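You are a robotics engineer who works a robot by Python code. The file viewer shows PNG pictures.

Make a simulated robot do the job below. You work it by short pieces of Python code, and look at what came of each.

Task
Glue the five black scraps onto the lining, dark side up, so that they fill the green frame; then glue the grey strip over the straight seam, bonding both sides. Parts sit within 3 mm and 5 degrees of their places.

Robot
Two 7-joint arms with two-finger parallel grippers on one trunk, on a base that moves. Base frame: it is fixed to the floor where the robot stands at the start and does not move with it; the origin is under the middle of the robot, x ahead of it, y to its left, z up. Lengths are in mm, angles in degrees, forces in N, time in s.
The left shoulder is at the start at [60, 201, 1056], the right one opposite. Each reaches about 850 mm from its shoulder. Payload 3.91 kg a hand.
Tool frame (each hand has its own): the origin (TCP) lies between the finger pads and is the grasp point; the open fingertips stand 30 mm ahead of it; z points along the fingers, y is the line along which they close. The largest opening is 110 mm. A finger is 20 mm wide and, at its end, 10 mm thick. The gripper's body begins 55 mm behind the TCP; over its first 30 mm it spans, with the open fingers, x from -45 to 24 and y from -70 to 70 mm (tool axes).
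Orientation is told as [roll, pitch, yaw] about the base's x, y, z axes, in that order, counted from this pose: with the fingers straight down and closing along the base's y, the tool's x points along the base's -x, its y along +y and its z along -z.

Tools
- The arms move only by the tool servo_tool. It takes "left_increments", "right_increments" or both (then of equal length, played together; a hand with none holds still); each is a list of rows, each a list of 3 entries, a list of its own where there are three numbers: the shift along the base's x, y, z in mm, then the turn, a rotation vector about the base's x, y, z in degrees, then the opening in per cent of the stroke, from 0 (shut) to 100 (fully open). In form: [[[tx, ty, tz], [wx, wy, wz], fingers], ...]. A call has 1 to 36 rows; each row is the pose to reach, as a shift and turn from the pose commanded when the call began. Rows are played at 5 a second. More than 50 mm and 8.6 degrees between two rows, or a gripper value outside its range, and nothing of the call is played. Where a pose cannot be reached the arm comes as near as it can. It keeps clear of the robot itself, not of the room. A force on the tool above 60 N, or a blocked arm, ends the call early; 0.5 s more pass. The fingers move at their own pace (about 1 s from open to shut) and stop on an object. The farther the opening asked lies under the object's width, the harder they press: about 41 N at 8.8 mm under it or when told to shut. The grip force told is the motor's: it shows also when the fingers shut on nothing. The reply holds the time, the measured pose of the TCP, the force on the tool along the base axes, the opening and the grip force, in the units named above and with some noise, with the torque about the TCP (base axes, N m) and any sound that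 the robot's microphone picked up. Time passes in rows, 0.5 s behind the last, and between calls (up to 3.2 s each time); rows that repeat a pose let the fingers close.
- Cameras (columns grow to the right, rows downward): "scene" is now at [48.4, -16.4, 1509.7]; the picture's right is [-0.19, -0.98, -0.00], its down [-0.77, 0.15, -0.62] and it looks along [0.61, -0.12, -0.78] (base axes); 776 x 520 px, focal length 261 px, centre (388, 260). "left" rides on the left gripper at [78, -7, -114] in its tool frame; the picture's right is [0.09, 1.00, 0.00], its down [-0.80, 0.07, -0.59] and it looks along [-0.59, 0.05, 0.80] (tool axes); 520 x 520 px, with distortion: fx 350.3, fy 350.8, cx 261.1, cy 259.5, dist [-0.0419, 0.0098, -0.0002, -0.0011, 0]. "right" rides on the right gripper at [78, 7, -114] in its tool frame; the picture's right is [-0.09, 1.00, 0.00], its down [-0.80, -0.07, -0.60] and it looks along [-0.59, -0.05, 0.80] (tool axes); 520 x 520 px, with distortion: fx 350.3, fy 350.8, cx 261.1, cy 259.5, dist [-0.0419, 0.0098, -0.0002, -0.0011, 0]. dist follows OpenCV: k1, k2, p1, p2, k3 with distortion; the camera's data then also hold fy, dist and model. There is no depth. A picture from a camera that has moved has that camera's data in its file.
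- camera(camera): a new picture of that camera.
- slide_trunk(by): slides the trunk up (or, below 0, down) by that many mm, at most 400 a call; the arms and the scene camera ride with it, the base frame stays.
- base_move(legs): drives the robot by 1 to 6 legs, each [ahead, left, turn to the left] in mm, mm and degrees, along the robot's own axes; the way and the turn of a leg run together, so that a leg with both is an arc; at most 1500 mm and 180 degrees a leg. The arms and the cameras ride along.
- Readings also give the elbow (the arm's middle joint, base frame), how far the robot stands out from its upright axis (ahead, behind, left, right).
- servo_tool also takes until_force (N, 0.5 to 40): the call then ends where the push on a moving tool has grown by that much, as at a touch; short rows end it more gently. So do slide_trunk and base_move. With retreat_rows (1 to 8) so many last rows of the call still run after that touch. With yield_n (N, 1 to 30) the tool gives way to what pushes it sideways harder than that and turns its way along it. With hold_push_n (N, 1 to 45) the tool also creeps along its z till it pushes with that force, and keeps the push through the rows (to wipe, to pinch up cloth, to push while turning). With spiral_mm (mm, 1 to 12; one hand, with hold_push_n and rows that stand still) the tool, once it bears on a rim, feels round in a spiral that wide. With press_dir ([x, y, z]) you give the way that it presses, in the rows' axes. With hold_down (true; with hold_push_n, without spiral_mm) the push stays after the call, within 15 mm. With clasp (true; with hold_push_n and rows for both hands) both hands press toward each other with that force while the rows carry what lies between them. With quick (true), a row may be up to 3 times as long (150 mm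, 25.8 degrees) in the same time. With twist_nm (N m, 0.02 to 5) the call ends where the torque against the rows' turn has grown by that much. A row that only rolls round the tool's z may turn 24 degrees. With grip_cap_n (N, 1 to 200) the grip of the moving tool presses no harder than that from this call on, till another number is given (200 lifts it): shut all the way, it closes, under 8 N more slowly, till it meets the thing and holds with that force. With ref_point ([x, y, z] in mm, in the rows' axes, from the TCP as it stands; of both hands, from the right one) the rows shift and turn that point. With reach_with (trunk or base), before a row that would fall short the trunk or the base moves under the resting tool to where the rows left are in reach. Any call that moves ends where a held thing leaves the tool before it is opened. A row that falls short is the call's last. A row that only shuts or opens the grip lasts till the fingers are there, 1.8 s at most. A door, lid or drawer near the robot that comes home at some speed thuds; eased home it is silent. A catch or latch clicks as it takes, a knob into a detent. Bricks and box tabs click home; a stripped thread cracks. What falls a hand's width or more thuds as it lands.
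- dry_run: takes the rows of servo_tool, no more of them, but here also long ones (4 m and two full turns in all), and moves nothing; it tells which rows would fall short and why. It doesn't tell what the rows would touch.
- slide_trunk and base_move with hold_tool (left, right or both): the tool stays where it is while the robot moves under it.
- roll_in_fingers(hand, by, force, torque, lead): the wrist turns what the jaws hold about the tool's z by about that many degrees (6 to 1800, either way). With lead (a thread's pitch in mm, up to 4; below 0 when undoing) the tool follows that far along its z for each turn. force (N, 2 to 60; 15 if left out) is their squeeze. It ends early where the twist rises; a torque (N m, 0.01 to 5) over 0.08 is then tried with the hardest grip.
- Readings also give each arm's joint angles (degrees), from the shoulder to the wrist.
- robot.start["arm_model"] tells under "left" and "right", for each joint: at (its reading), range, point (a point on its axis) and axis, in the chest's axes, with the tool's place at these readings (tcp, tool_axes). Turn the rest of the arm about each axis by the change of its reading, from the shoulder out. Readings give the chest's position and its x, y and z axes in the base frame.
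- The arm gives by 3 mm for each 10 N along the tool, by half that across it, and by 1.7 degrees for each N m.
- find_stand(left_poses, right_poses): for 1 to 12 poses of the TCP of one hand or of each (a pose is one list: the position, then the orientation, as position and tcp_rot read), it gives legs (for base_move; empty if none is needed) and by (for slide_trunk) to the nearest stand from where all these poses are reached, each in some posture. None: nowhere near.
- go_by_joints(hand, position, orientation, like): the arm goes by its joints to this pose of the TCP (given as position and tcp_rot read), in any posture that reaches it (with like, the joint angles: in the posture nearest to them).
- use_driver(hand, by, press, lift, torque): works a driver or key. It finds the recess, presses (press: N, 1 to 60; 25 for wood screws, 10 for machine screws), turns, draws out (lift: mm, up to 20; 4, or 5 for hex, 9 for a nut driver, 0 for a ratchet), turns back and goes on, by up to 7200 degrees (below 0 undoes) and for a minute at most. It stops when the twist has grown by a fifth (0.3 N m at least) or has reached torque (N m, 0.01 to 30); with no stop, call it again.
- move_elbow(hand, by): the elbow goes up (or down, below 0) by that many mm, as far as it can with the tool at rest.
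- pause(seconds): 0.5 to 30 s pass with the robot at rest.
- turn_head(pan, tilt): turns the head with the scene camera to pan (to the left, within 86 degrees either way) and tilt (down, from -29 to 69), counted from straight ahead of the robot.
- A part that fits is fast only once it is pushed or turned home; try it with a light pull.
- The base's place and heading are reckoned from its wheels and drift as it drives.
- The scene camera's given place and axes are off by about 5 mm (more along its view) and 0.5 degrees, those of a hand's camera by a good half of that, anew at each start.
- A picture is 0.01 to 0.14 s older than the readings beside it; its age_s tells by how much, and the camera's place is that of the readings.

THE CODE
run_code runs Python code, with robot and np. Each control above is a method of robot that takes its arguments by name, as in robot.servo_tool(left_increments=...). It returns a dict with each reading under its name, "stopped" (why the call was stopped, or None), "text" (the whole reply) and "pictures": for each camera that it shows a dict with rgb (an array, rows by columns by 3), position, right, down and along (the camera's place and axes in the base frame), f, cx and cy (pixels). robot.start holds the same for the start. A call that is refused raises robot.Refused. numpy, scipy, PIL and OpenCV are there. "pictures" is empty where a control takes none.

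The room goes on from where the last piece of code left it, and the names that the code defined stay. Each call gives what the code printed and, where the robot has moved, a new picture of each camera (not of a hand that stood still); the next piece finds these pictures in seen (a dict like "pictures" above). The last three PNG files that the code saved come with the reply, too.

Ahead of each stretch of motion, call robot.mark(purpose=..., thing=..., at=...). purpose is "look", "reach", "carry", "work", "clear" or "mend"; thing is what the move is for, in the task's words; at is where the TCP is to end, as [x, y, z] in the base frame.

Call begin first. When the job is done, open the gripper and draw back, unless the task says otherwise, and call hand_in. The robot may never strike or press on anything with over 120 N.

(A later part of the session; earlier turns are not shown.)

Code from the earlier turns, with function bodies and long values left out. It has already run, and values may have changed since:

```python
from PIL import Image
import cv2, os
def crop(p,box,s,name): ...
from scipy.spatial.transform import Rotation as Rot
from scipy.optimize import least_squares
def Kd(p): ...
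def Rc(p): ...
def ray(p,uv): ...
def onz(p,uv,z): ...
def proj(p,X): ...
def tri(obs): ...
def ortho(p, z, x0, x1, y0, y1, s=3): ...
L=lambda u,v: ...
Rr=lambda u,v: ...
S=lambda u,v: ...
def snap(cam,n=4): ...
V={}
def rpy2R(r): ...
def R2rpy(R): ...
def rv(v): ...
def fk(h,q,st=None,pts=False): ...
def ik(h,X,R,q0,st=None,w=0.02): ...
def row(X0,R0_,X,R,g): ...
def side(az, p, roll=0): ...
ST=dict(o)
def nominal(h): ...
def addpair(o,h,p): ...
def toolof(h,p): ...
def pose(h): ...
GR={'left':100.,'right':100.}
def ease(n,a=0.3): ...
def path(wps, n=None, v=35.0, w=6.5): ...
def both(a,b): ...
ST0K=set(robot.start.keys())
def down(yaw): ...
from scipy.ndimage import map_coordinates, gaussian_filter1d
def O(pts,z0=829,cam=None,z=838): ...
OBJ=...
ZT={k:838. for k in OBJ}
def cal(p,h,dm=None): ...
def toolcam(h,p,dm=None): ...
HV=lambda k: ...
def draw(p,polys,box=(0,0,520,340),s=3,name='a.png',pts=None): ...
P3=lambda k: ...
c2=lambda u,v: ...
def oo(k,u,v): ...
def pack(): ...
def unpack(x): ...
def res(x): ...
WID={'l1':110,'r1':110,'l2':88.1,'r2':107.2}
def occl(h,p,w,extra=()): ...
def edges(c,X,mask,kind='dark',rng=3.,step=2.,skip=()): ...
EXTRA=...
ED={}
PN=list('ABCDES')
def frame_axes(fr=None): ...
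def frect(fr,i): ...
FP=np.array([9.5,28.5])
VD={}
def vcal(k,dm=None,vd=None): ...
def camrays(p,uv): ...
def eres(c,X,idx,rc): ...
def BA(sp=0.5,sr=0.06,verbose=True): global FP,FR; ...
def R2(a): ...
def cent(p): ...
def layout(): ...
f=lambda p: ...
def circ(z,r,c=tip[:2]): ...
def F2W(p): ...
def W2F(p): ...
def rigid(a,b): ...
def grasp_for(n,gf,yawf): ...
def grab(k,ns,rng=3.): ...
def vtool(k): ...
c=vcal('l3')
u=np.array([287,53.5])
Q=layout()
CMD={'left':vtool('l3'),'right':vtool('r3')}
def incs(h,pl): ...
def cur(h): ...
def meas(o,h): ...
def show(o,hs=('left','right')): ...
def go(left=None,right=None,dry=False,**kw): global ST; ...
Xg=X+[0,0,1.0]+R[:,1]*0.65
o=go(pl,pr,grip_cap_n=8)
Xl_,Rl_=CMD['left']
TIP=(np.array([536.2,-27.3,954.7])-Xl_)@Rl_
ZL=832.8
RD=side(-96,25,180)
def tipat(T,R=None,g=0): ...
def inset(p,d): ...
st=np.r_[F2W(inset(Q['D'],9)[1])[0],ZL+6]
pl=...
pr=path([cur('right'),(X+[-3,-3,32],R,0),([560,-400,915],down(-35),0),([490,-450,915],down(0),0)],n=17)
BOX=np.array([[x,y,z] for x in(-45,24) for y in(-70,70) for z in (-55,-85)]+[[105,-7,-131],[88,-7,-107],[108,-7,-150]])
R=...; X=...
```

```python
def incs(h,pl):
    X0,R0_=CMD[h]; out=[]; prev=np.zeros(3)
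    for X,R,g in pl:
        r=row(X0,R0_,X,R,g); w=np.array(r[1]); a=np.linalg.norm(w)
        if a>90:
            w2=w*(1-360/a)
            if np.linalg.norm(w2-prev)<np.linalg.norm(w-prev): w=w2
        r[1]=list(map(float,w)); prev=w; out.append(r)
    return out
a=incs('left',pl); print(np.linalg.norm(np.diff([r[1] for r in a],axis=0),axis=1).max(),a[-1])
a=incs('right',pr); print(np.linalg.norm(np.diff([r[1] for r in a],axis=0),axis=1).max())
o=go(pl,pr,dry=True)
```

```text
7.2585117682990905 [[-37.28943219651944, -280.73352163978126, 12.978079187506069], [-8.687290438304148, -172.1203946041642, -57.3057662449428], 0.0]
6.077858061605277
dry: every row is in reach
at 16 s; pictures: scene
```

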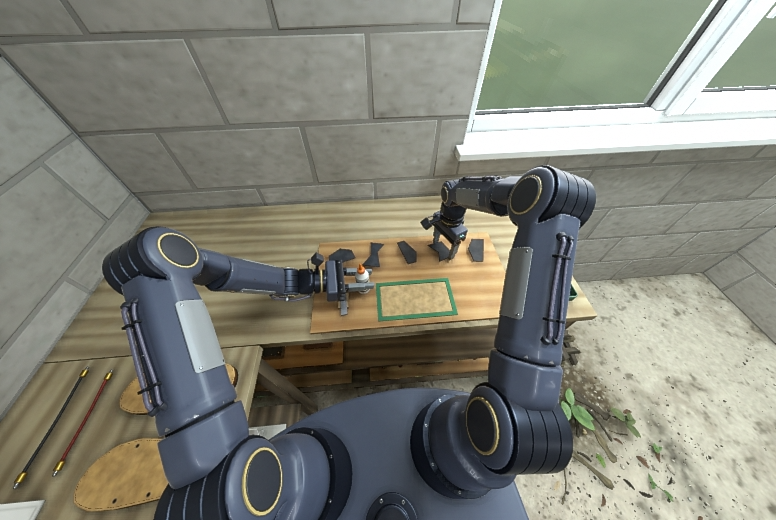

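```python
st[2]=ZL+7
pl=path([cur('left'),([534,-36,922],side(-91.5,14,6),0),tipat([482,-165,948],side(-93,20,90)),tipat([497,-235,876],side(-95,24,150)),tipat(st)],n=34)
robot.mark(purpose="carry",thing="glue bottle to the lining; notched scrap beside the frame",at=list(pl[-1][0]))
o=go(pl,pr)
V['l5']=snap('left'); V['r5']=snap('right'); WID['l5']=o['left_grip_width']; WID['r5']=o['right_grip_width']
crop(V['l5'],(110,0,450,200),4,'a.png'); crop(snap('scene',2),(340,210,520,340),7,'b.png')
```

```text
t 23.4 stopped None
  left [ 498.5 -307.1  897.1] err [-0.5  1.   0.1] [-0.   0.3  0.3] F [-0.7, 1.1, -1.1] T [0.01, 0.02, -0.02] w 37.3 gf 8.8 q [ -14.   80.   33.   75.   34.   21. -108.] el [ 438.  137. 1141.]
  right [ 489.8 -450.5  915.5] err [-0.2 -0.5  0.5] [0.1 0.1 0.2] F [-0.1, 0.2, 0.2] T [0.0, 0.0, -0.07] w 73.1 gf 10.0 q [ 39.  28.  14.  92. -30.  55. -10.] el [ 237. -405. 1304.]
at 23 s; pictures: scene, right, left, a.png, b.png
```

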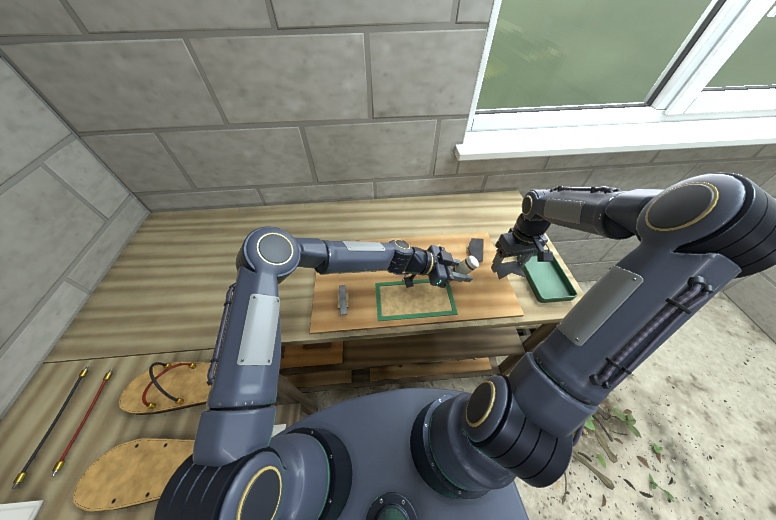

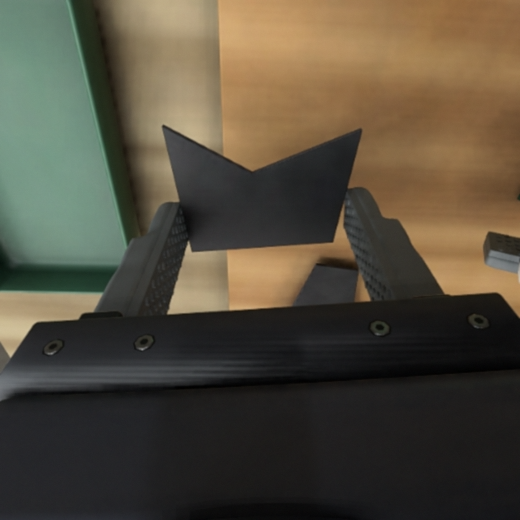

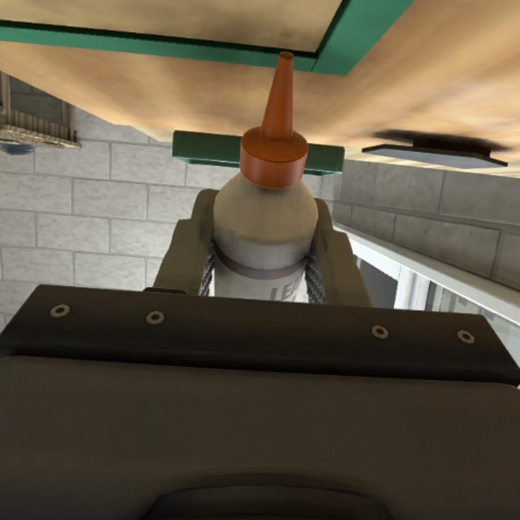

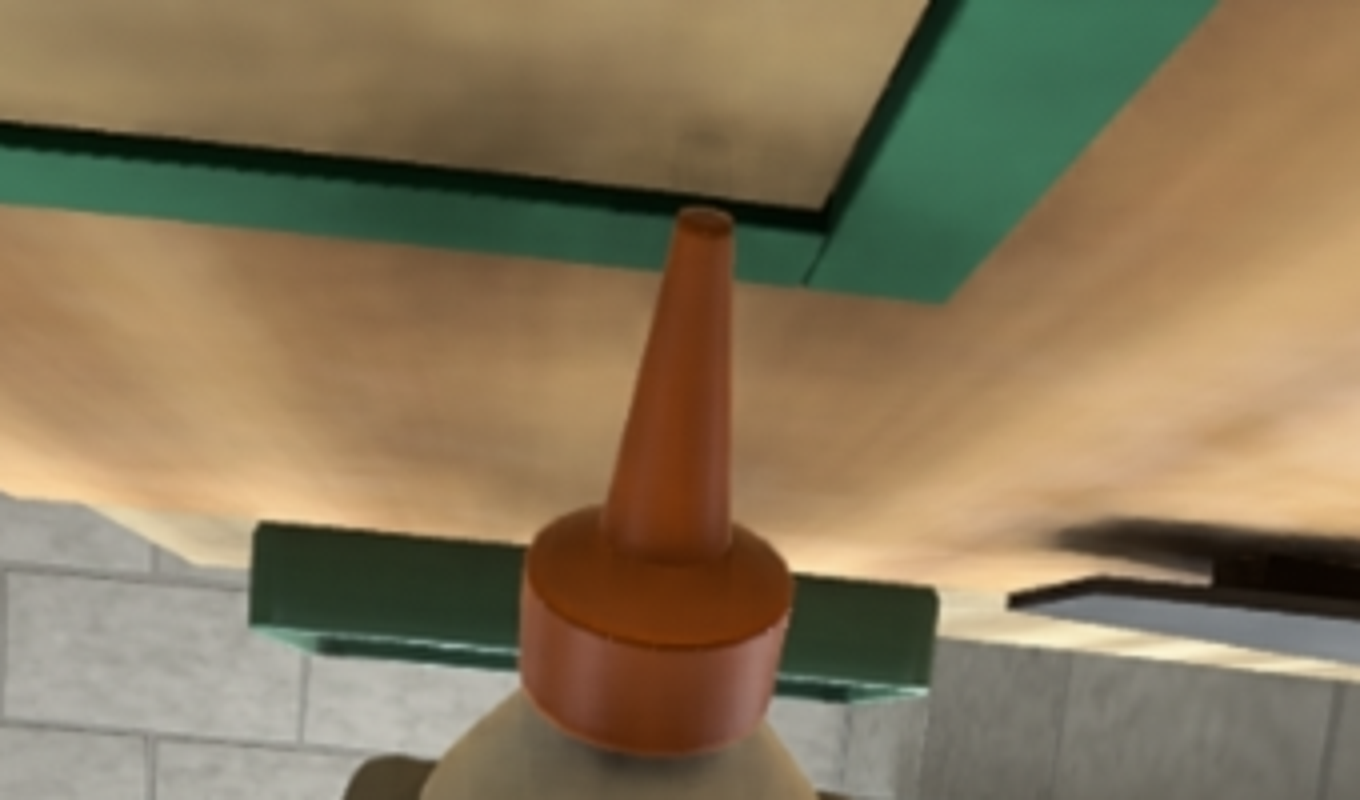

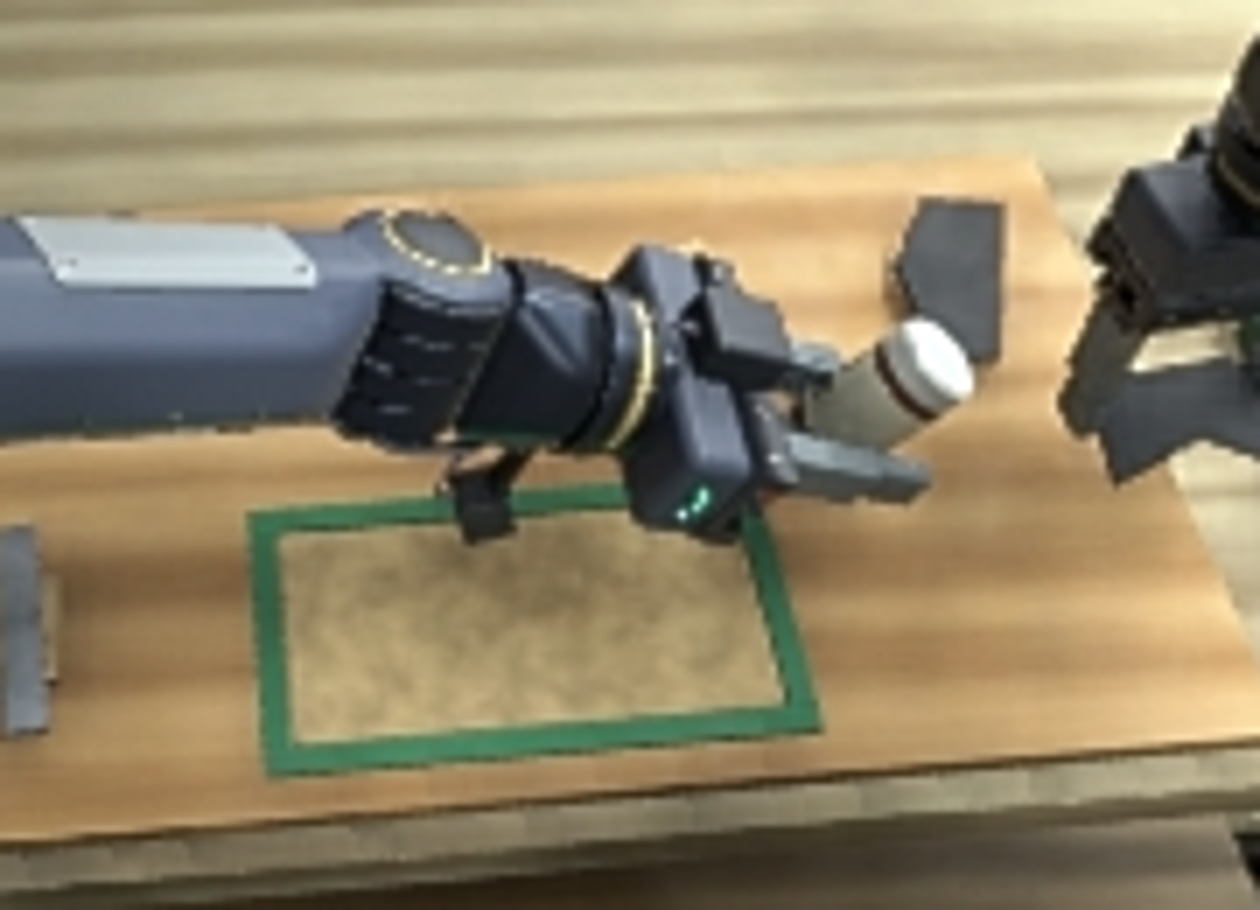

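```python
EXTRA['l5']=[[(210,200),(275,45),(298,45),(325,200),(320,300),(210,300)]]
def clipped_edges(c,X,mask,kind,rng=3.):
    # handle polygons that pass behind the camera: sample each edge in 3D
    img=c['rgb'].astype(np.float32); out=[]; n=len(X); ts=np.arange(-rng-2,rng+2.01,.25)
    sg=np.sign(np.sum(X[:,0]*np.roll(X[:,1],-1)-np.roll(X[:,0],-1)*X[:,1]))*(-1 if kind=='lining' else 1)
    M=np.array([c['right'],c['down'],c['along']])
    for i in range(n):
        a,b=X[i],X[(i+1)%n]; Lm=np.linalg.norm(b-a); d=(b-a)/Lm; no=sg*np.array([d[1],-d[0],0])
        s_=np.arange(0,Lm,0.1); Pw=a+s_[:,None]*d; pc=(Pw-c['position'])@M.T
        ok=(pc[:,2]>20)&(np.abs(pc[:,0])<0.8*pc[:,2])&(np.abs(pc[:,1])<0.8*pc[:,2])
        if ok.sum()<20: continue
        Pw=Pw[ok]; U=proj(c,Pw); arc=np.r_[0,np.cumsum(np.linalg.norm(np.diff(U,axis=0),axis=1))]
        for j in np.searchsorted(arc,np.arange(3.5,arc[-1]-3.5,2.)):
            uu=proj(c,[Pw[j],Pw[j]+d*.5,Pw[j]+no*.5]); t=uu[1]-uu[0]; t/=np.linalg.norm(t); nn=np.array([t[1],-t[0]]); nn*=np.sign(nn@(uu[2]-uu[0])); u=uu[0]
            S_=u+ts[:,None]*nn
            if S_.min()<2 or S_.max()>517 or mask[S_[:,1].round().astype(int),S_[:,0].round().astype(int)].any(): continue
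            pr=np.mean([np.array([map_coordinates(img[...,ch],[(S_+t*o)[:,1],(S_+t*o)[:,0]],order=1) for ch in range(3)]).T for o in (-.7,0,.7)],0)
            ins=pr[:6].mean(0)
            if kind=='dark':
                if ins[0]>ins[2]+14 or ins.max()>200: continue
            elif ins[1]<ins[0]*1.3+5: continue
            g=np.linalg.norm(gaussian_filter1d(pr,1.6,axis=0,order=1),axis=1)*4
            pk=[j for j in range(6,len(ts)-6) if g[j]>=g[j-1] and g[j]>g[j+1] and g[j]>max(7,0.22*g.max())]
            if not pk: continue
            j=pk[0]; dd=.5*(g[j-1]-g[j+1])/(g[j-1]-2*g[j]+g[j+1])
            out.append((i,u+(ts[j]+dd*.25)*nn))
    return out
edges=lambda c,X,mask,kind='dark',rng=3.: clipped_edges(c,X,mask,kind,rng)
def draw(p,polys,box=(0,0,520,340),s=3,name='a.png',pts=None,cols=None):
    im=np.array(Image.fromarray(p['rgb']).crop(box).resize(((box[2]-box[0])*s,(box[3]-box[1])*s),Image.BICUBIC))
    f=lambda uv:((uv-box[:2]+.5)*s-.5); M=np.array([p['right'],p['down'],p['along']])
    for j,X in enumerate(polys):
        for i in range(len(X)):
            d=np.linspace(X[i],X[(i+1)%len(X)],60); pc=(d-p['position'])@M.T
            ok=(pc[:,2]>20)&(np.abs(pc[:,0])<1.6*pc[:,2])&(np.abs(pc[:,1])<1.1*pc[:,2])
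            if ok.sum()>1: cv2.polylines(im,[(f(proj(p,d[ok]))*16).astype(np.int32)],False,cols[j] if cols else (255,0,0),1,cv2.LINE_AA,4)
    if pts is not None and len(pts):
        for uv in f(np.array(pts)): cv2.circle(im,tuple((uv*16).astype(int)),20,(0,255,255),-1,cv2.LINE_AA,4)
    Image.fromarray(im).save(name)
grab('l5',['F','I','E'],5); BA(sp=0.9,sr=0.08,verbose=False); grab('l5',['F','I','E']); BA(sp=0.9,sr=0.08)
c=vcal('l5'); X,R=vtool('l5'); T=X+R@TIP; print('tip',T,W2F(T),proj(c,[T,[T[0],T[1],ZT['F']-1.5]]))
draw(c,[P3('I'),P3('I')-[0,0,1],P3('I')-[0,0,2],P3('F')],box=(220,0,400,90),s=8,cols=[(255,0,0),(255,255,0),(0,0,255),(255,0,0)])
```

```text
l1 A [-0.1, -0.0, 0.0, -0.0, 0.0]; l1 B [0.0, -0.0, 0.7, 0.1, 0.4, 0.0]; l1 C [-0.6, -0.0, -0.0, -0.1]; l1 D [0.4, -0.0, 0.0, 0.1]; l1 S [-0.0, -0.0, 0.0, 0.0]; l1 F [-0.0, -0.2, -0.2, -0.2]; l1 I [0.3, 0.1, 0.2, 0.2]; r1 B [-0.1, -0.1]; r1 D [2.6, 0.2, 0.1, 0.5, -0.0]; r1 E [-0.1, 0.1, 0.3, 0.1, 0.2]; r1 F [0.0, 1.1, -0.3, -0.3]; r1 I [-0.5, -0.6, 0.5, 0.3]; l2 A [0.0, 0.0, 0.0]; l2 B [0.1, 0.1, -0.1, 0.0, -0.1, 0.1]; l2 C [-0.1, 0.0, 0.0, -0.0, 0.1]; l2 D [-0.1, 0.0, 0.1, -0.1, 0.0]; l2 E [-0.0, -0.1, 0.0, -0.0]; l2 F [-0.1, 0.0, -0.0]; l2 I [0.3, -0.1]; r2 C [0.0]; r2 D [-0.1, 0.0, -0.1, -0.0, 0.1]; r2 E [-0.0, 0.1, -0.1]; r2 F [0.1]; r2 I [-0.1, -0.0]; r3 D [-0.0, -0.1, -0.0, -0.1, -0.1]; l3 B [-0.0, -0.1, -0.0, -0.0, -0.0]; l3 C [0.4, -0.0, 0.0, 0.0, 0.0]; l3 D [0.1, -0.1, -0.0]; l3 E [0.0, -0.1, -0.1, 0.1, 0.1]; l3 F [-0.1, 0.1, 0.0]; l3 I [-0.0, 0.4]; l5 F [-0.3, 0.2]; l5 I [-0.1, -0.1]; l5 E [0.1, -0.0, -0.3, -0.3, -0.4]; 
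DM {'left': array([ 1.37,  0.06, -2.76,  0.1 ,  0.1 , -0.15]), 'right': array([ 1.74, -1.7 ,  1.32, -0.07, -0.47, -0.23])} 
sd [ 0.2   0.24  0.69  0.07  0.06  0.06  0.33  0.39  0.71  0.11  0.12  0.08  0.56  0.54 12.33  0.07  0.67  0.38  0.45  0.08  0.16  0.23  0.13  0.21] 
z 841.6747088267074 833.900376299942 838.168240328467 FP [ 9.51 28.72] FR [ 472.53 -170.86   -6.15   62.73  112.36   51.02  100.88] cost 159.67445234410897
l1 [ 0.05 -1.08  0.11 -0.08 -0.01 -0.04]
l2 [ 0.06 -0.45 -0.25 -0.04 -0.02 -0.01]
l3 [-0.16  0.69 -0.18  0.07 -0.07 -0.02]
l5 [ 1.23 -0.75 -1.13  0.07  0.09  0.12]
r1 [-0.35  0.47  0.34  0.05 -0.01 -0.  ]
r2 [-0.03 -0.11  0.69 -0.02 -0.01 -0.03]
r3 [-0.8   1.25  0.41  0.01  0.01 -0.02]
tip [ 502.17 -265.97  838.51] [[ 39.67 -91.39]] [[282.62  53.2 ]
 [284.98  27.36]]
at 23 s; pictures: a.png
```

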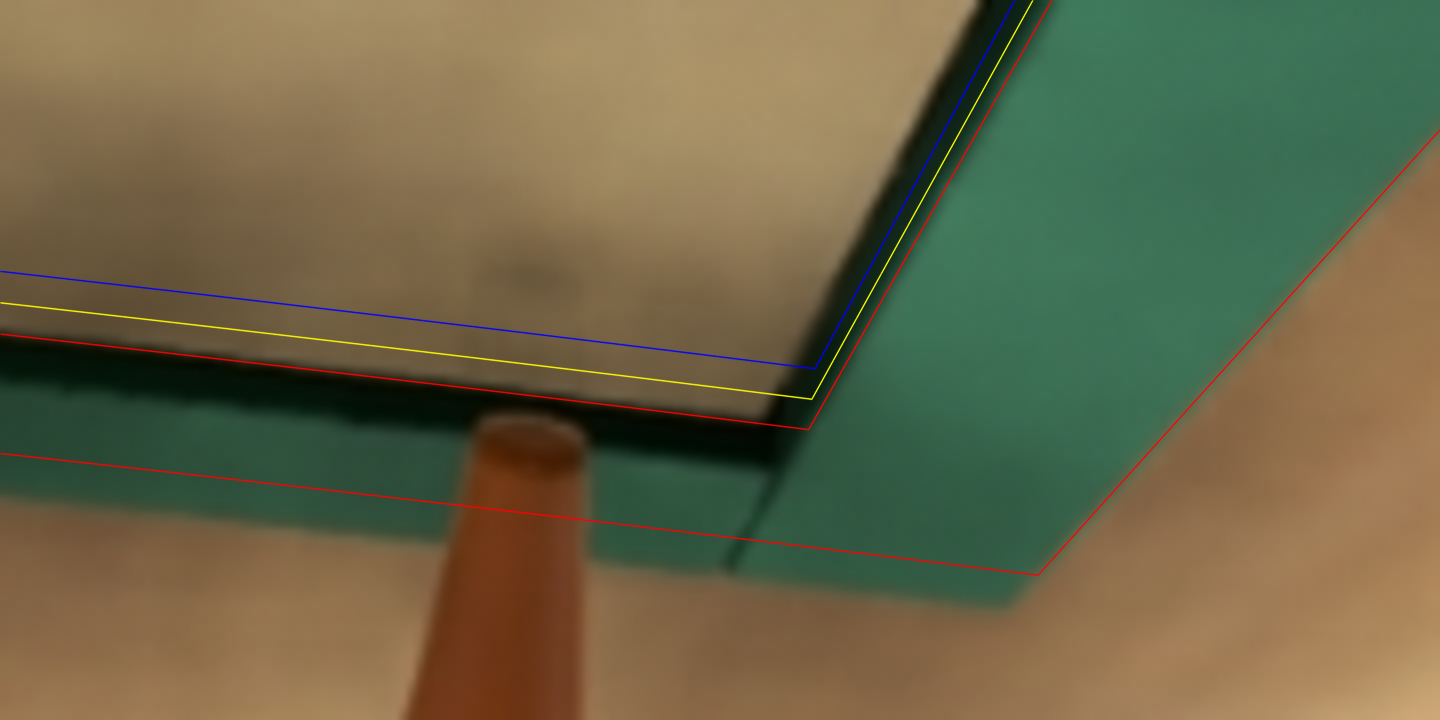

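```python
for n in 'FIE': ED['l5',n]=[]
BA(sp=0.9,sr=0.08,verbose=False)
def fitview(k,pts,sp=1.5,sr=0.15):
    def f(v):
        c=vcal(k,None,v); return np.r_[np.concatenate([(proj(c,X)[0]-uv)/0.5 for X,uv in pts]),v[:3]/sp,v[3:]/sr]
    s=least_squares(f,np.zeros(6)); VD[k]=s.x; print(k,s.x,s.fun[:-6]*.5)
fitview('l5',[(P3('I')[2],np.array([220+782/8-.5,468/8-.5])),(P3('F')[2],np.array([220+1012/8-.5,608/8-.5]))])
grab('l5',['F','I','E'],2.5); BA(sp=0.9,sr=0.08)
c=vcal('l5'); X,R=vtool('l5'); T=X+R@TIP; print('tip',T,W2F(T),proj(c,[T,[T[0],T[1],ZT['F']-1.5]]))
draw(c,[P3('I'),P3('I')-[0,0,1],P3('I')-[0,0,2],P3('F')],box=(220,0,400,90),s=8,cols=[(255,0,0),(255,255,0),(0,0,255),(255,0,0)],pts=[e[1] for n in 'FI' for e in ED['l5',n]])
```

```text
l5 [ 2.15  0.16 -2.39  0.05 -0.01  0.02] [ 0.33  0.07 -0.29 -0.16]
l1 A [-0.1, -0.0, 0.0, -0.0, 0.0]; l1 B [0.0, -0.1, 0.7, 0.1, 0.4, 0.1]; l1 C [-0.5, -0.0, -0.0, -0.1]; l1 D [0.4, 0.1, -0.0, 0.0]; l1 S [-0.0, -0.0, 0.0, 0.0]; l1 F [0.1, -0.3, -0.2, -0.3]; l1 I [0.2, 0.0, 0.2, 0.2]; r1 B [-0.1, -0.0]; r1 D [2.5, 0.1, 0.1, 0.6, 0.1]; r1 E [-0.2, 0.1, 0.2, 0.0, 0.2]; r1 F [0.1, 1.1, -0.3, -0.4]; r1 I [-0.6, -0.5, 0.5, 0.2]; l2 A [0.0, 0.0, 0.0]; l2 B [0.0, 0.1, -0.1, -0.0, -0.1, 0.0]; l2 C [-0.1, -0.0, 0.0, -0.0, 0.1]; l2 D [-0.1, 0.0, 0.1, -0.1, -0.0]; l2 E [-0.1, -0.1, 0.0, -0.1]; l2 F [-0.0, -0.1, 0.1]; l2 I [0.2, 0.0]; r2 C [-0.0]; r2 D [-0.1, -0.0, -0.1, 0.0, 0.1]; r2 E [-0.0, -0.0, -0.1]; r2 F [0.1]; r2 I [-0.0, 0.0]; r3 D [-0.0, -0.1, -0.0, -0.1, -0.1]; l3 B [0.0, -0.1, -0.0, -0.0, -0.0]; l3 C [0.4, -0.0, 0.1, 0.0, 0.0]; l3 D [0.1, -0.1, -0.1]; l3 E [-0.0, -0.1, -0.1, 0.0, 0.1]; l3 F [-0.0, -0.0, 0.0]; l3 I [-0.1, 0.3]; l5 F [0.1, 0.0]; l5 I [-0.0, -0.0]; l5 E [0.1, -0.1, 0.1, -0.0, -0.1]; 
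DM {'left': array([ 1.6 ,  0.23, -3.42,  0.15,  0.04, -0.14]), 'right': array([ 1.43, -1.73,  0.5 , -0.07, -0.35, -0.25])} 
sd [ 0.2   0.24  0.69  0.07  0.05  0.06  0.33  0.39  0.71  0.11  0.12  0.08  0.56  0.54 12.34  0.07  0.67  0.38  0.45  0.08  0.15  0.23  0.13  0.21] 
z 841.7103300752892 834.3840205997496 837.9862529377756 FP [ 9.51 28.06] FR [ 472.24 -170.96   -6.13   62.66  112.47   51.1   100.95] cost 136.45017085425124
l1 [-0.12 -1.07 -0.11 -0.06  0.04 -0.02]
l2 [-0.16 -0.83  0.08 -0.07  0.06  0.  ]
l3 [-0.29  0.2   0.06  0.04  0.   -0.01]
l5 [ 1.58  0.75 -1.7  -0.01 -0.02  0.04]
r1 [-0.22  0.18  0.82  0.04 -0.03 -0.01]
r2 [ 0.07 -0.4   0.68 -0.01 -0.01 -0.02]
r3 [-0.77  1.17  0.17  0.01  0.01 -0.01]
tip [ 502.69 -264.55  837.88] [[ 40.27 -89.8 ]] [[283.14  52.75]
 [285.03  31.78]]
at 23 s; pictures: a.png
```

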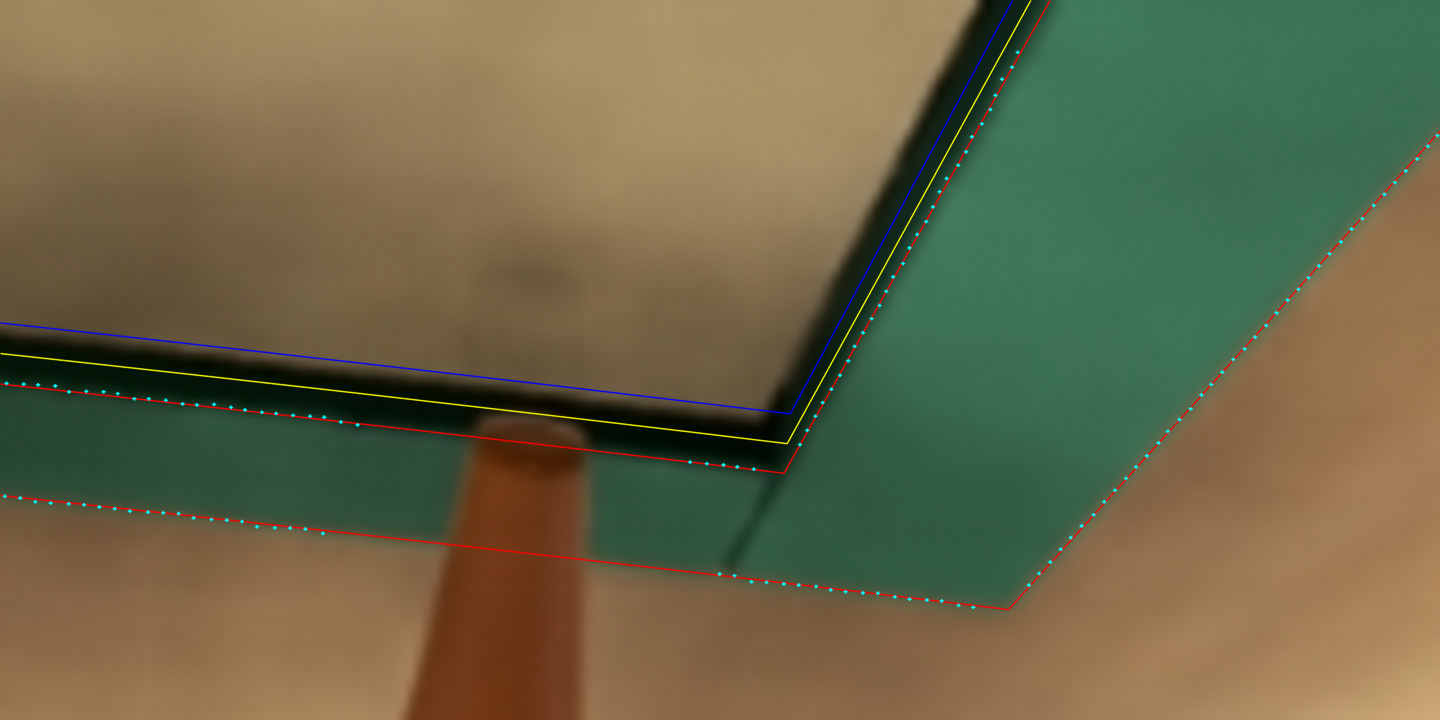

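```python
ZN=839.8
def resample(pts,step):
    pts=np.array(pts,float); s=np.r_[0,np.cumsum(np.linalg.norm(np.diff(pts,axis=0),axis=1))]; n=max(1,int(round(s[-1]/step)))
    u=np.linspace(0,s[-1],n+1)[1:]; return np.array([np.interp(u,s,pts[:,j]) for j in range(pts.shape[1])]).T
def quick(h,pl,**kw):
    o=robot.servo_tool(**{h+'_increments':incs(h,pl)},**kw); GR[h]=pl[-1][2]; CMD[h]=(np.array(pl[-1][0],float),np.array(pl[-1][1]))
    if o['stopped']: CMD[h]=meas(o,h); print('STOPPED',o['stopped'])
    return o
T0=W2F(CMD['left'][0]+RD@TIP)[0]; print(T0)
pts=resample([T0,[39.5,-39]],4)
pl=[tipat(np.r_[F2W(p)[0],ZN]) for p in pts]
robot.mark(purpose="work",thing="glue on the lining",at=list(pl[-1][0]))
o1=quick('left',pl,grip_cap_n=20)
o2=quick('left',[pl[-1]],grip_cap_n=8)
show(o1,['left']); show(o2,['left']); print(o1['text'][-300:])
p=snap('left'); crop(p,(110,0,450,140),4,'a.png')
```

```text
[ 40.78 -90.54]
t 26.3 stopped None
  left [ 503.4 -255.5  896.5] err [ 0.2  1.2 -0.6] [0.  0.3 0.2] F [0.2, -0.5, -0.8] T [0.02, 0.0, -0.04] w 37.0 gf 19.3 q [  -6.   76.   34.   82.   33.   21. -111.] el [ 441.  187. 1145.]
t 27.1 stopped None
  left [ 503.5 -255.5  896.7] err [ 0.3  1.2 -0.4] [0.  0.2 0. ] F [0.0, -0.8, -0.6] T [-0.01, 0.01, -0.02] w 37.1 gf 9.2 q [  -7.   76.   34.   82.   33.   22. -111.] el [ 437.  186. 1146.]
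  * left_mean force [0.32, -0.14, -0.81]
  * right_mean force [-0.16, -0.04, -0.3]
s z of: [130.0, -300.0]
trunk travel left (down, up): [-500.0, 90.0]
robot x, y, heading: [52.8, -8.1, 0.3]
stands out: [520.0, 287.0, 287.0, 499.0]
chest position: [57.1, -9.4, 1054.7]
chest axes: [[1.0, 0.0001, -0.0023], [-0.0001, 1.0, 0.0012], [0.0023, -0.0012, 1.0]]
head pan, tilt: [-11.0, 51.4]
at 27 s; pictures: scene, left, a.png
```

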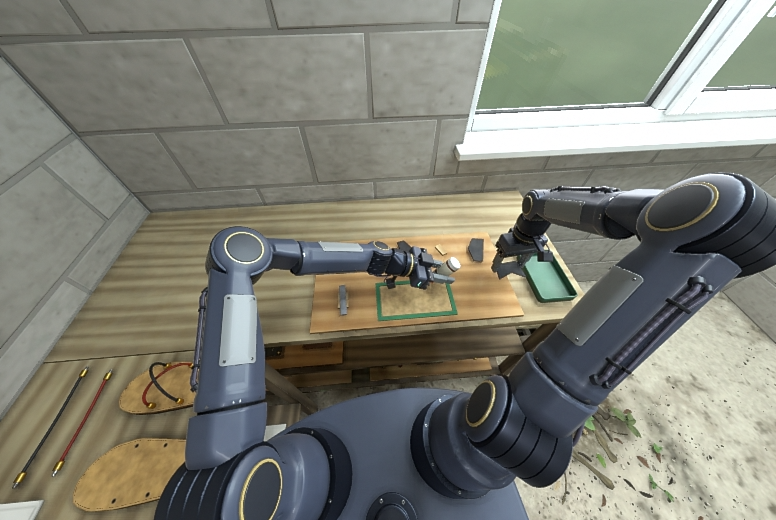

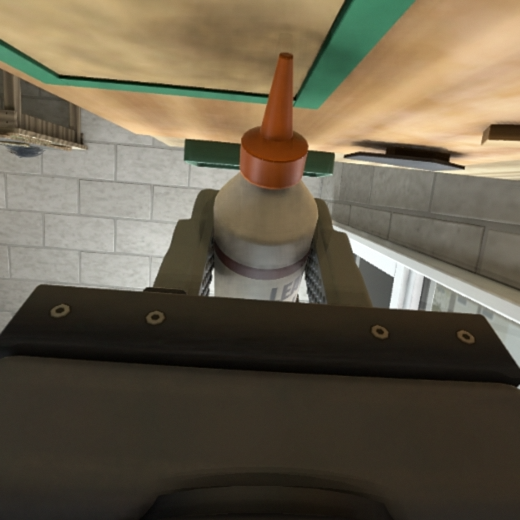

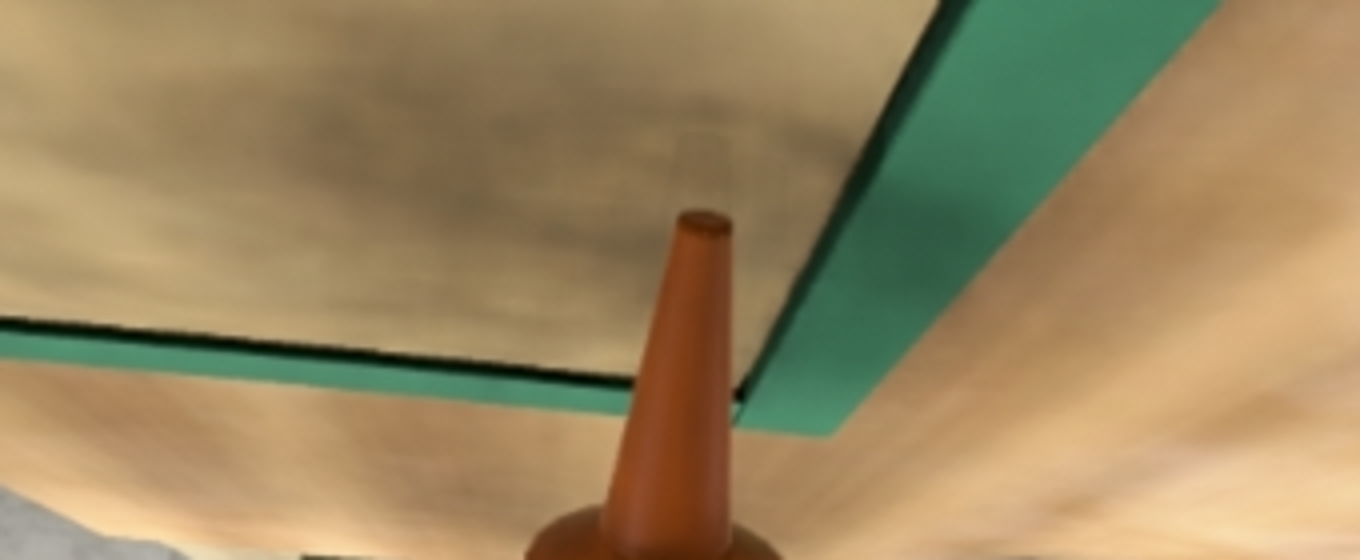

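```python
pts=resample([[39.5,-39],[11,-33.5]],3)
pl=[tipat(np.r_[F2W(p)[0],ZN]) for p in pts]
robot.mark(purpose="work",thing="glue on the lining",at=list(pl[-1][0]))
o1=quick('left',pl,grip_cap_n=32)
o2=quick('left',[pl[-1]],grip_cap_n=8)
show(o1,['left']); show(o2,['left'])
p=snap('left'); crop(p,(110,0,450,140),4,'a.png')
```

```text
t 29.4 stopped None
  left [ 475.1 -248.2  898. ] err [-0.3  0.1  1. ] [-0.1  0.3  0. ] F [0.2, 0.2, -2.1] T [-0.03, 0.04, -0.01] w 36.7 gf 30.2 q [  -4.   75.   37.   89.   33.   16. -113.] el [ 443.  201. 1147.]
t 30.2 stopped None
  left [ 475.  -247.8  897.5] err [-0.4  0.4  0.5] [-0.3  0.4  0. ] F [-0.2, 0.1, -0.9] T [0.01, 0.01, 0.01] w 37.1 gf 10.2 q [  -4.   76.   38.   89.   33.   16. -113.] el [ 439.  201. 1141.]
  * left_mean force [-0.11, 0.01, -0.88]
  * right_mean force [0.22, 0.12, -0.03]
at 30 s; pictures: scene, left, a.png
```

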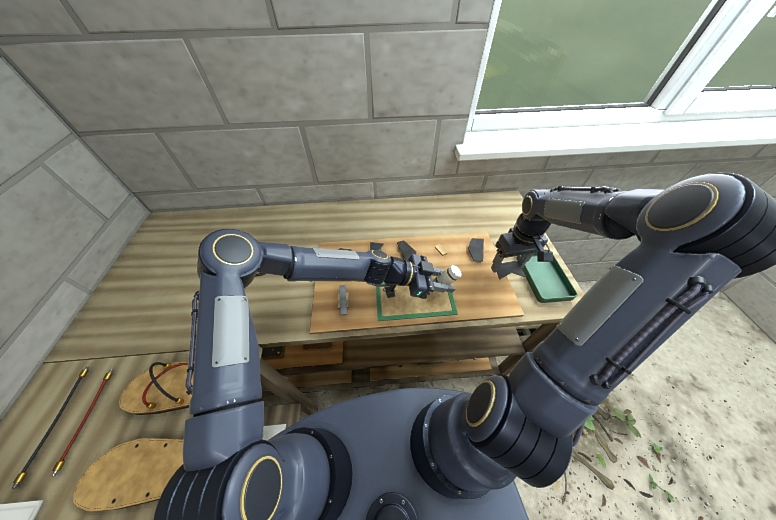

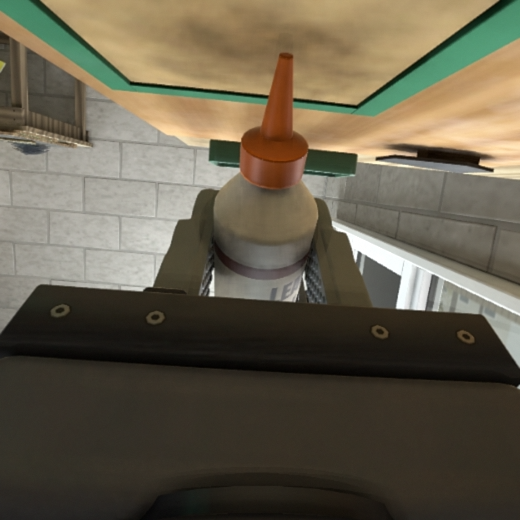

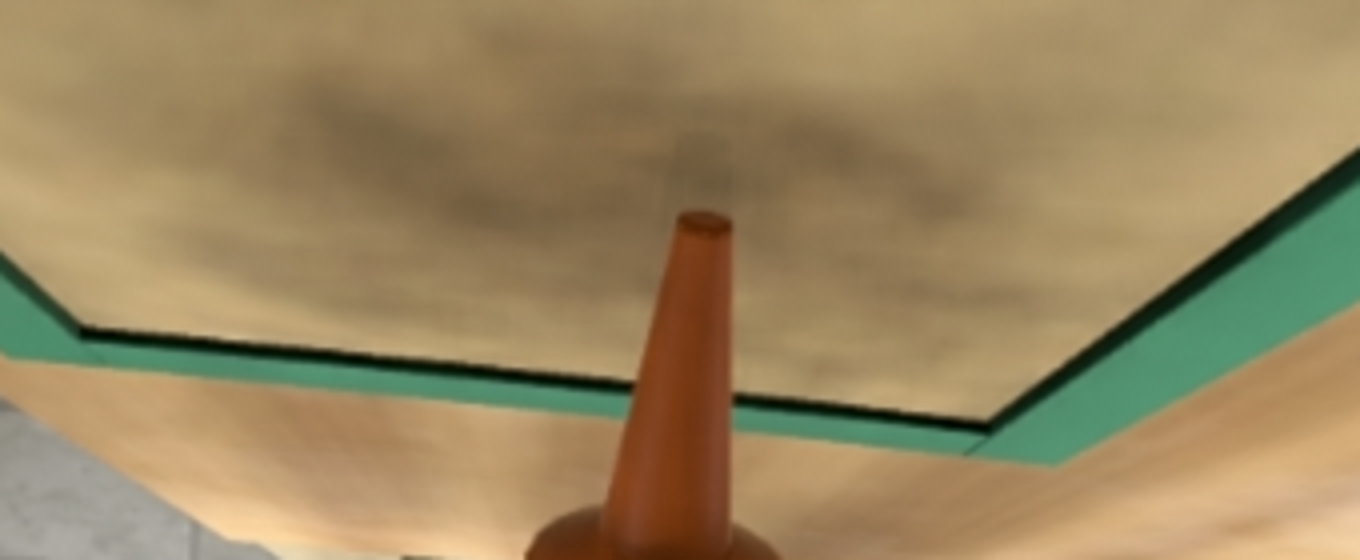

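```python
pts=resample([[11,-33.5,ZN],[20,-35.2,ZN],[34,-38,ZN-4.5],[39.5,-39,ZN-4.5]],2.5)
pl=[tipat(np.r_[F2W(p[:2])[0],p[2]]) for p in pts]
robot.mark(purpose="work",thing="glue on the lining",at=list(pl[-1][0]))
o1=quick('left',pl,grip_cap_n=200)
o2=quick('left',[pl[-1]],grip_cap_n=8)
show(o1,['left']); show(o2,['left'])
p=snap('left'); crop(p,(110,0,450,140),4,'a.png')
```

```text
t 33.1 stopped None
  left [ 503.1 -255.9  892.5] err [-0.1  0.9 -0.1] [-0.3  0.3 -0.1] F [0.4, -0.4, -1.3] T [0.0, -0.04, 0.01] w 36.4 gf 38.8 q [  -6.   77.   35.   82.   32.   22. -111.] el [ 444.  188. 1139.]
t 33.7 stopped None
  left [ 503.3 -255.6  892.3] err [ 0.1  1.1 -0.3] [-0.2  0.3 -0.1] F [0.5, -0.1, -0.7] T [-0.01, 0.03, 0.0] w 36.8 gf 11.0 q [  -6.   77.   35.   82.   32.   21. -111.] el [ 444.  185. 1139.]
  * left_mean force [-0.06, -0.22, -1.01]
  * right_mean force [-0.04, -0.04, -0.17]
at 34 s; pictures: scene, left, a.png
```

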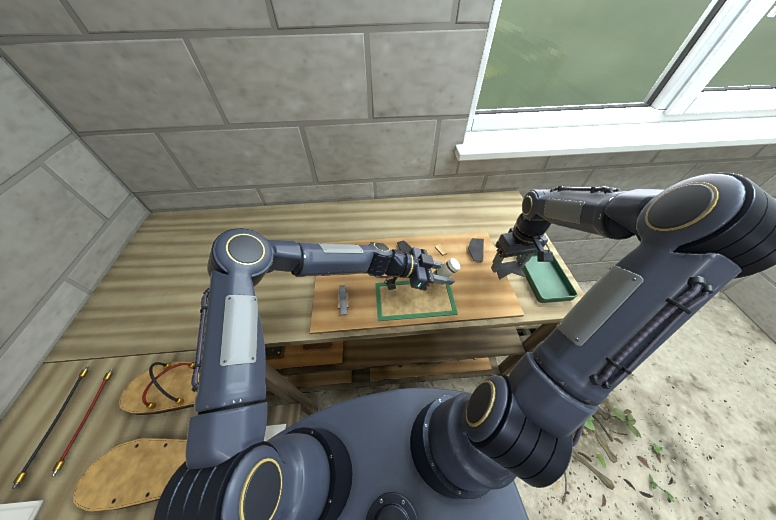

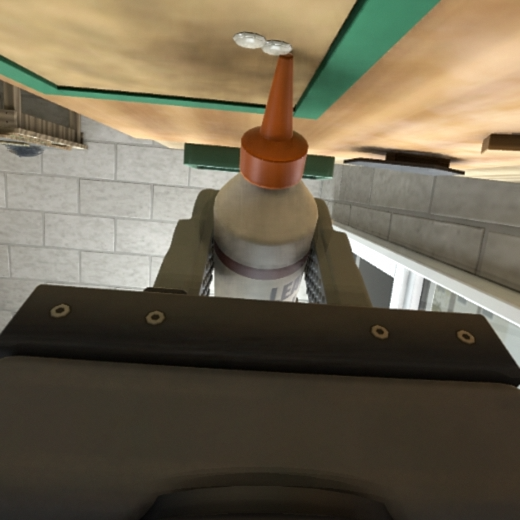

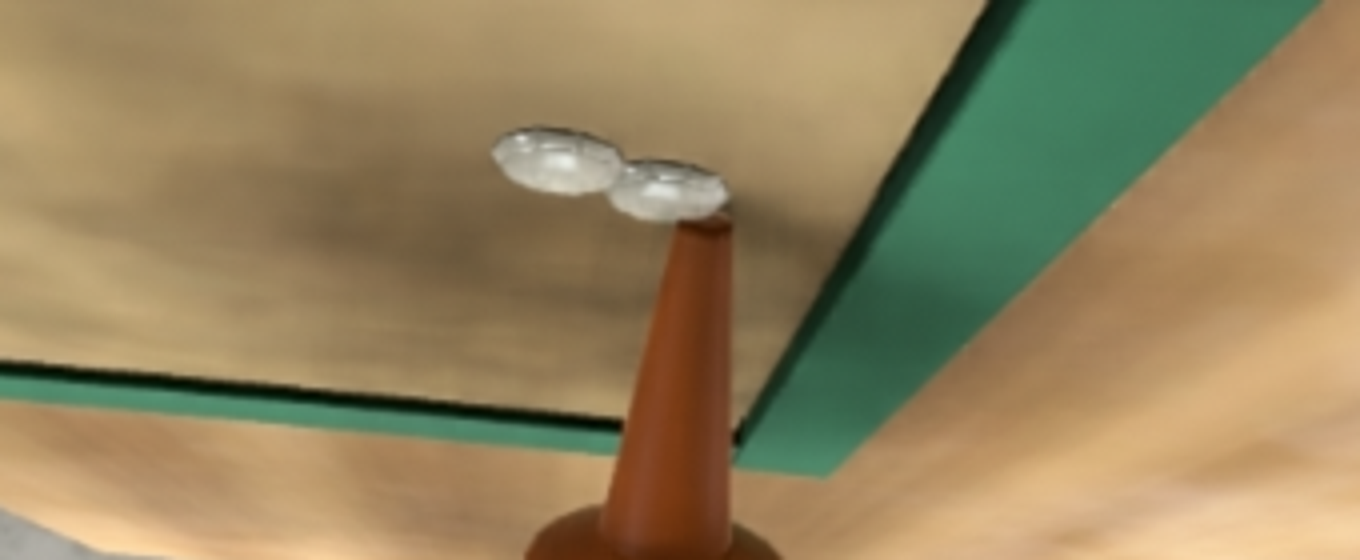

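```python
ZG=ZN-4.7
SH={n:OBJ[n]-cent(OBJ[n]) for n in PN}; Q=layout()
for n in Q:
    c_=cent(Q[n]); Q[n]=Q[n]+c_*[0.01 if n in 'AD' else 0,0.005]
def inhand(k,n,init,zt=27.,show_=None,rng=(4,2.5),sz=0.5,st=0.6):
    # pose of the scrap's top outline in the tool frame; init: Nx3 in tool frame
    h=HV(k); c=toolcam(h,V[k]); m=occl(h,V[k],WID[k]+6); c0=init.mean(0); x=np.zeros(6)
    T=lambda x:(init-c0)@rv(x[3:]).T+c0+x[:3]
    for r_ in rng:
        e=edges(c,T(x)*1,m,'dark',r_) if False else edges_tool(c,T(x),m,r_)
        idx=np.array([a[0] for a in e]); rc=camrays(V[k],[a[1] for a in e]); w=1/0.3/np.sqrt(np.maximum(np.bincount(idx)[idx]/2,1))
        def f(x):
            r=eres(c,T(x),idx,rc); r=np.sign(r)*np.sqrt(.5*(np.sqrt(1+r*r/.25)-1)); return np.r_[r*w,x[2]/sz,x[3]/st,x[4]/st]
        x=least_squares(f,x).x
    r=eres(c,T(x),idx,rc); print('inhand',n,x,[(int(i),int((idx==i).sum()),round(float(np.median(r[idx==i])),1)) for i in np.unique(idx)])
    if show_: draw(c,[T(x)],box=(110,60,410,320),s=4,name=show_,pts=[a[1] for a in e])
    return T(x)
edges_tool=lambda c,X,m,r_:edges(c,X,m,'dark',r_)
X,R=vtool('r3'); H={}
H['D']=inhand('r5','D',(P3('D')-X)@R+[0,-0.65,1.0],show_='b.png'); print(H['D'])
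def place_pose(n,R_,z,tgt=None):
    # tool pose (keeping its tilt) that puts the held outline over its place
    W=H[n]@R_.T; th,t=rigid(W[:,:2],F2W(Q[n] if tgt is None else tgt)); return np.r_[t,z],rv([0,0,th])@R_
Xp,Rp=place_pose('D',down(0),872); print(Xp,R2rpy(Rp))
loop=[[39.5,-39],[40,-89],[8,-89],[21.5,-67],[11,-33.5],[22,-35.5]]
pts=resample(loop,5); pl=[tipat(np.r_[F2W(p)[0],ZG]) for p in pts]; print(len(pl))
robot.mark(purpose="work",thing="glue on the lining",at=list(pl[-1][0]))
o1=quick('left',pl,grip_cap_n=200)
WAIT=[445,-10,880]
T_=CMD['left'][0]+RD@TIP
pl=path([cur('left'),tipat(T_+[0,6,16]),tipat([465,-120,872]),tipat(WAIT)],n=14)
pr=path([cur('right'),(Xp+[0,-35,22],Rp,0),(Xp,Rp,0)],n=12); pr=[cur('right')]*5+pr
robot.mark(purpose="carry",thing="notched scrap to its place (glue bottle drawn aside)",at=list(Xp))
o=go(pl,pr,grip_cap_n=9)
V['l6']=snap('left'); V['r6']=snap('right'); WID['l6']=o['left_grip_width']; WID['r6']=o['right_grip_width']
crop(V['l6'],(160,20,400,140),6,'a.png')
```

```text
[ -23.95  -57.06  -14.85   25.27  -63.37   70.83    2.32    1.56   14.      2.47   42.79 -160.04   -1.59   80.11   -8.81    1.77    0.76] 
 [-0.75  0.29  0.32 -0.15  0.28 -0.29 -0.09 -0.39 -0.48  1.11  0.2   0.14  0.53 -0.06 -0.02 -0.05  0.33 -0.6  -0.3  -0.18  0.1   0.06  0.15 -0.48  0.31 -0.51
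  0.16 -0.11  0.09  0.03 -0.38 -0.02  0.26  0.34  0.23  0.16 -0.02 -0.22]
inhand D [ 0.07  0.09  0.02  0.07 -0.28 -0.03] [(0, 37, -0.1), (1, 68, 0.2), (2, 41, -0.1), (3, 55, 1.7), (4, 48, -0.3)]
[[ 43.16 -36.66  26.37]
 [-17.06 -37.04  25.9 ]
 [-17.14  32.05  26.03]
 [ 35.59  41.72  26.46]
 [ 20.66  -3.33  26.26]]
[ 497.99 -236.84  872.  ] [ 0.    0.   -6.31]
31
t 44.6 stopped None
  left [440.5 -52.1 936.7] err [-0.4  0.7 -0.6] [-0.1  0.4 -0. ] F [0.1, 0.7, -0.8] T [0.0, -0.02, 0.01] w 37.2 gf 10.9 q [  25.   54.   41.  115.   30.   26. -119.] el [ 362.  369. 1204.]
  right [ 498.2 -237.3  872.7] err [ 0.2 -0.5  0.7] [ 0.1 -0.  -0.1] F [0.5, -0.6, -0.4] T [-0.01, 0.0, 0.01] w 73.1 gf 10.4 q [ 12.  35.  12. 108. -40.  44.  35.] el [ 305. -342. 1304.]
at 45 s; pictures: scene, right, left, b.png, a.png
```

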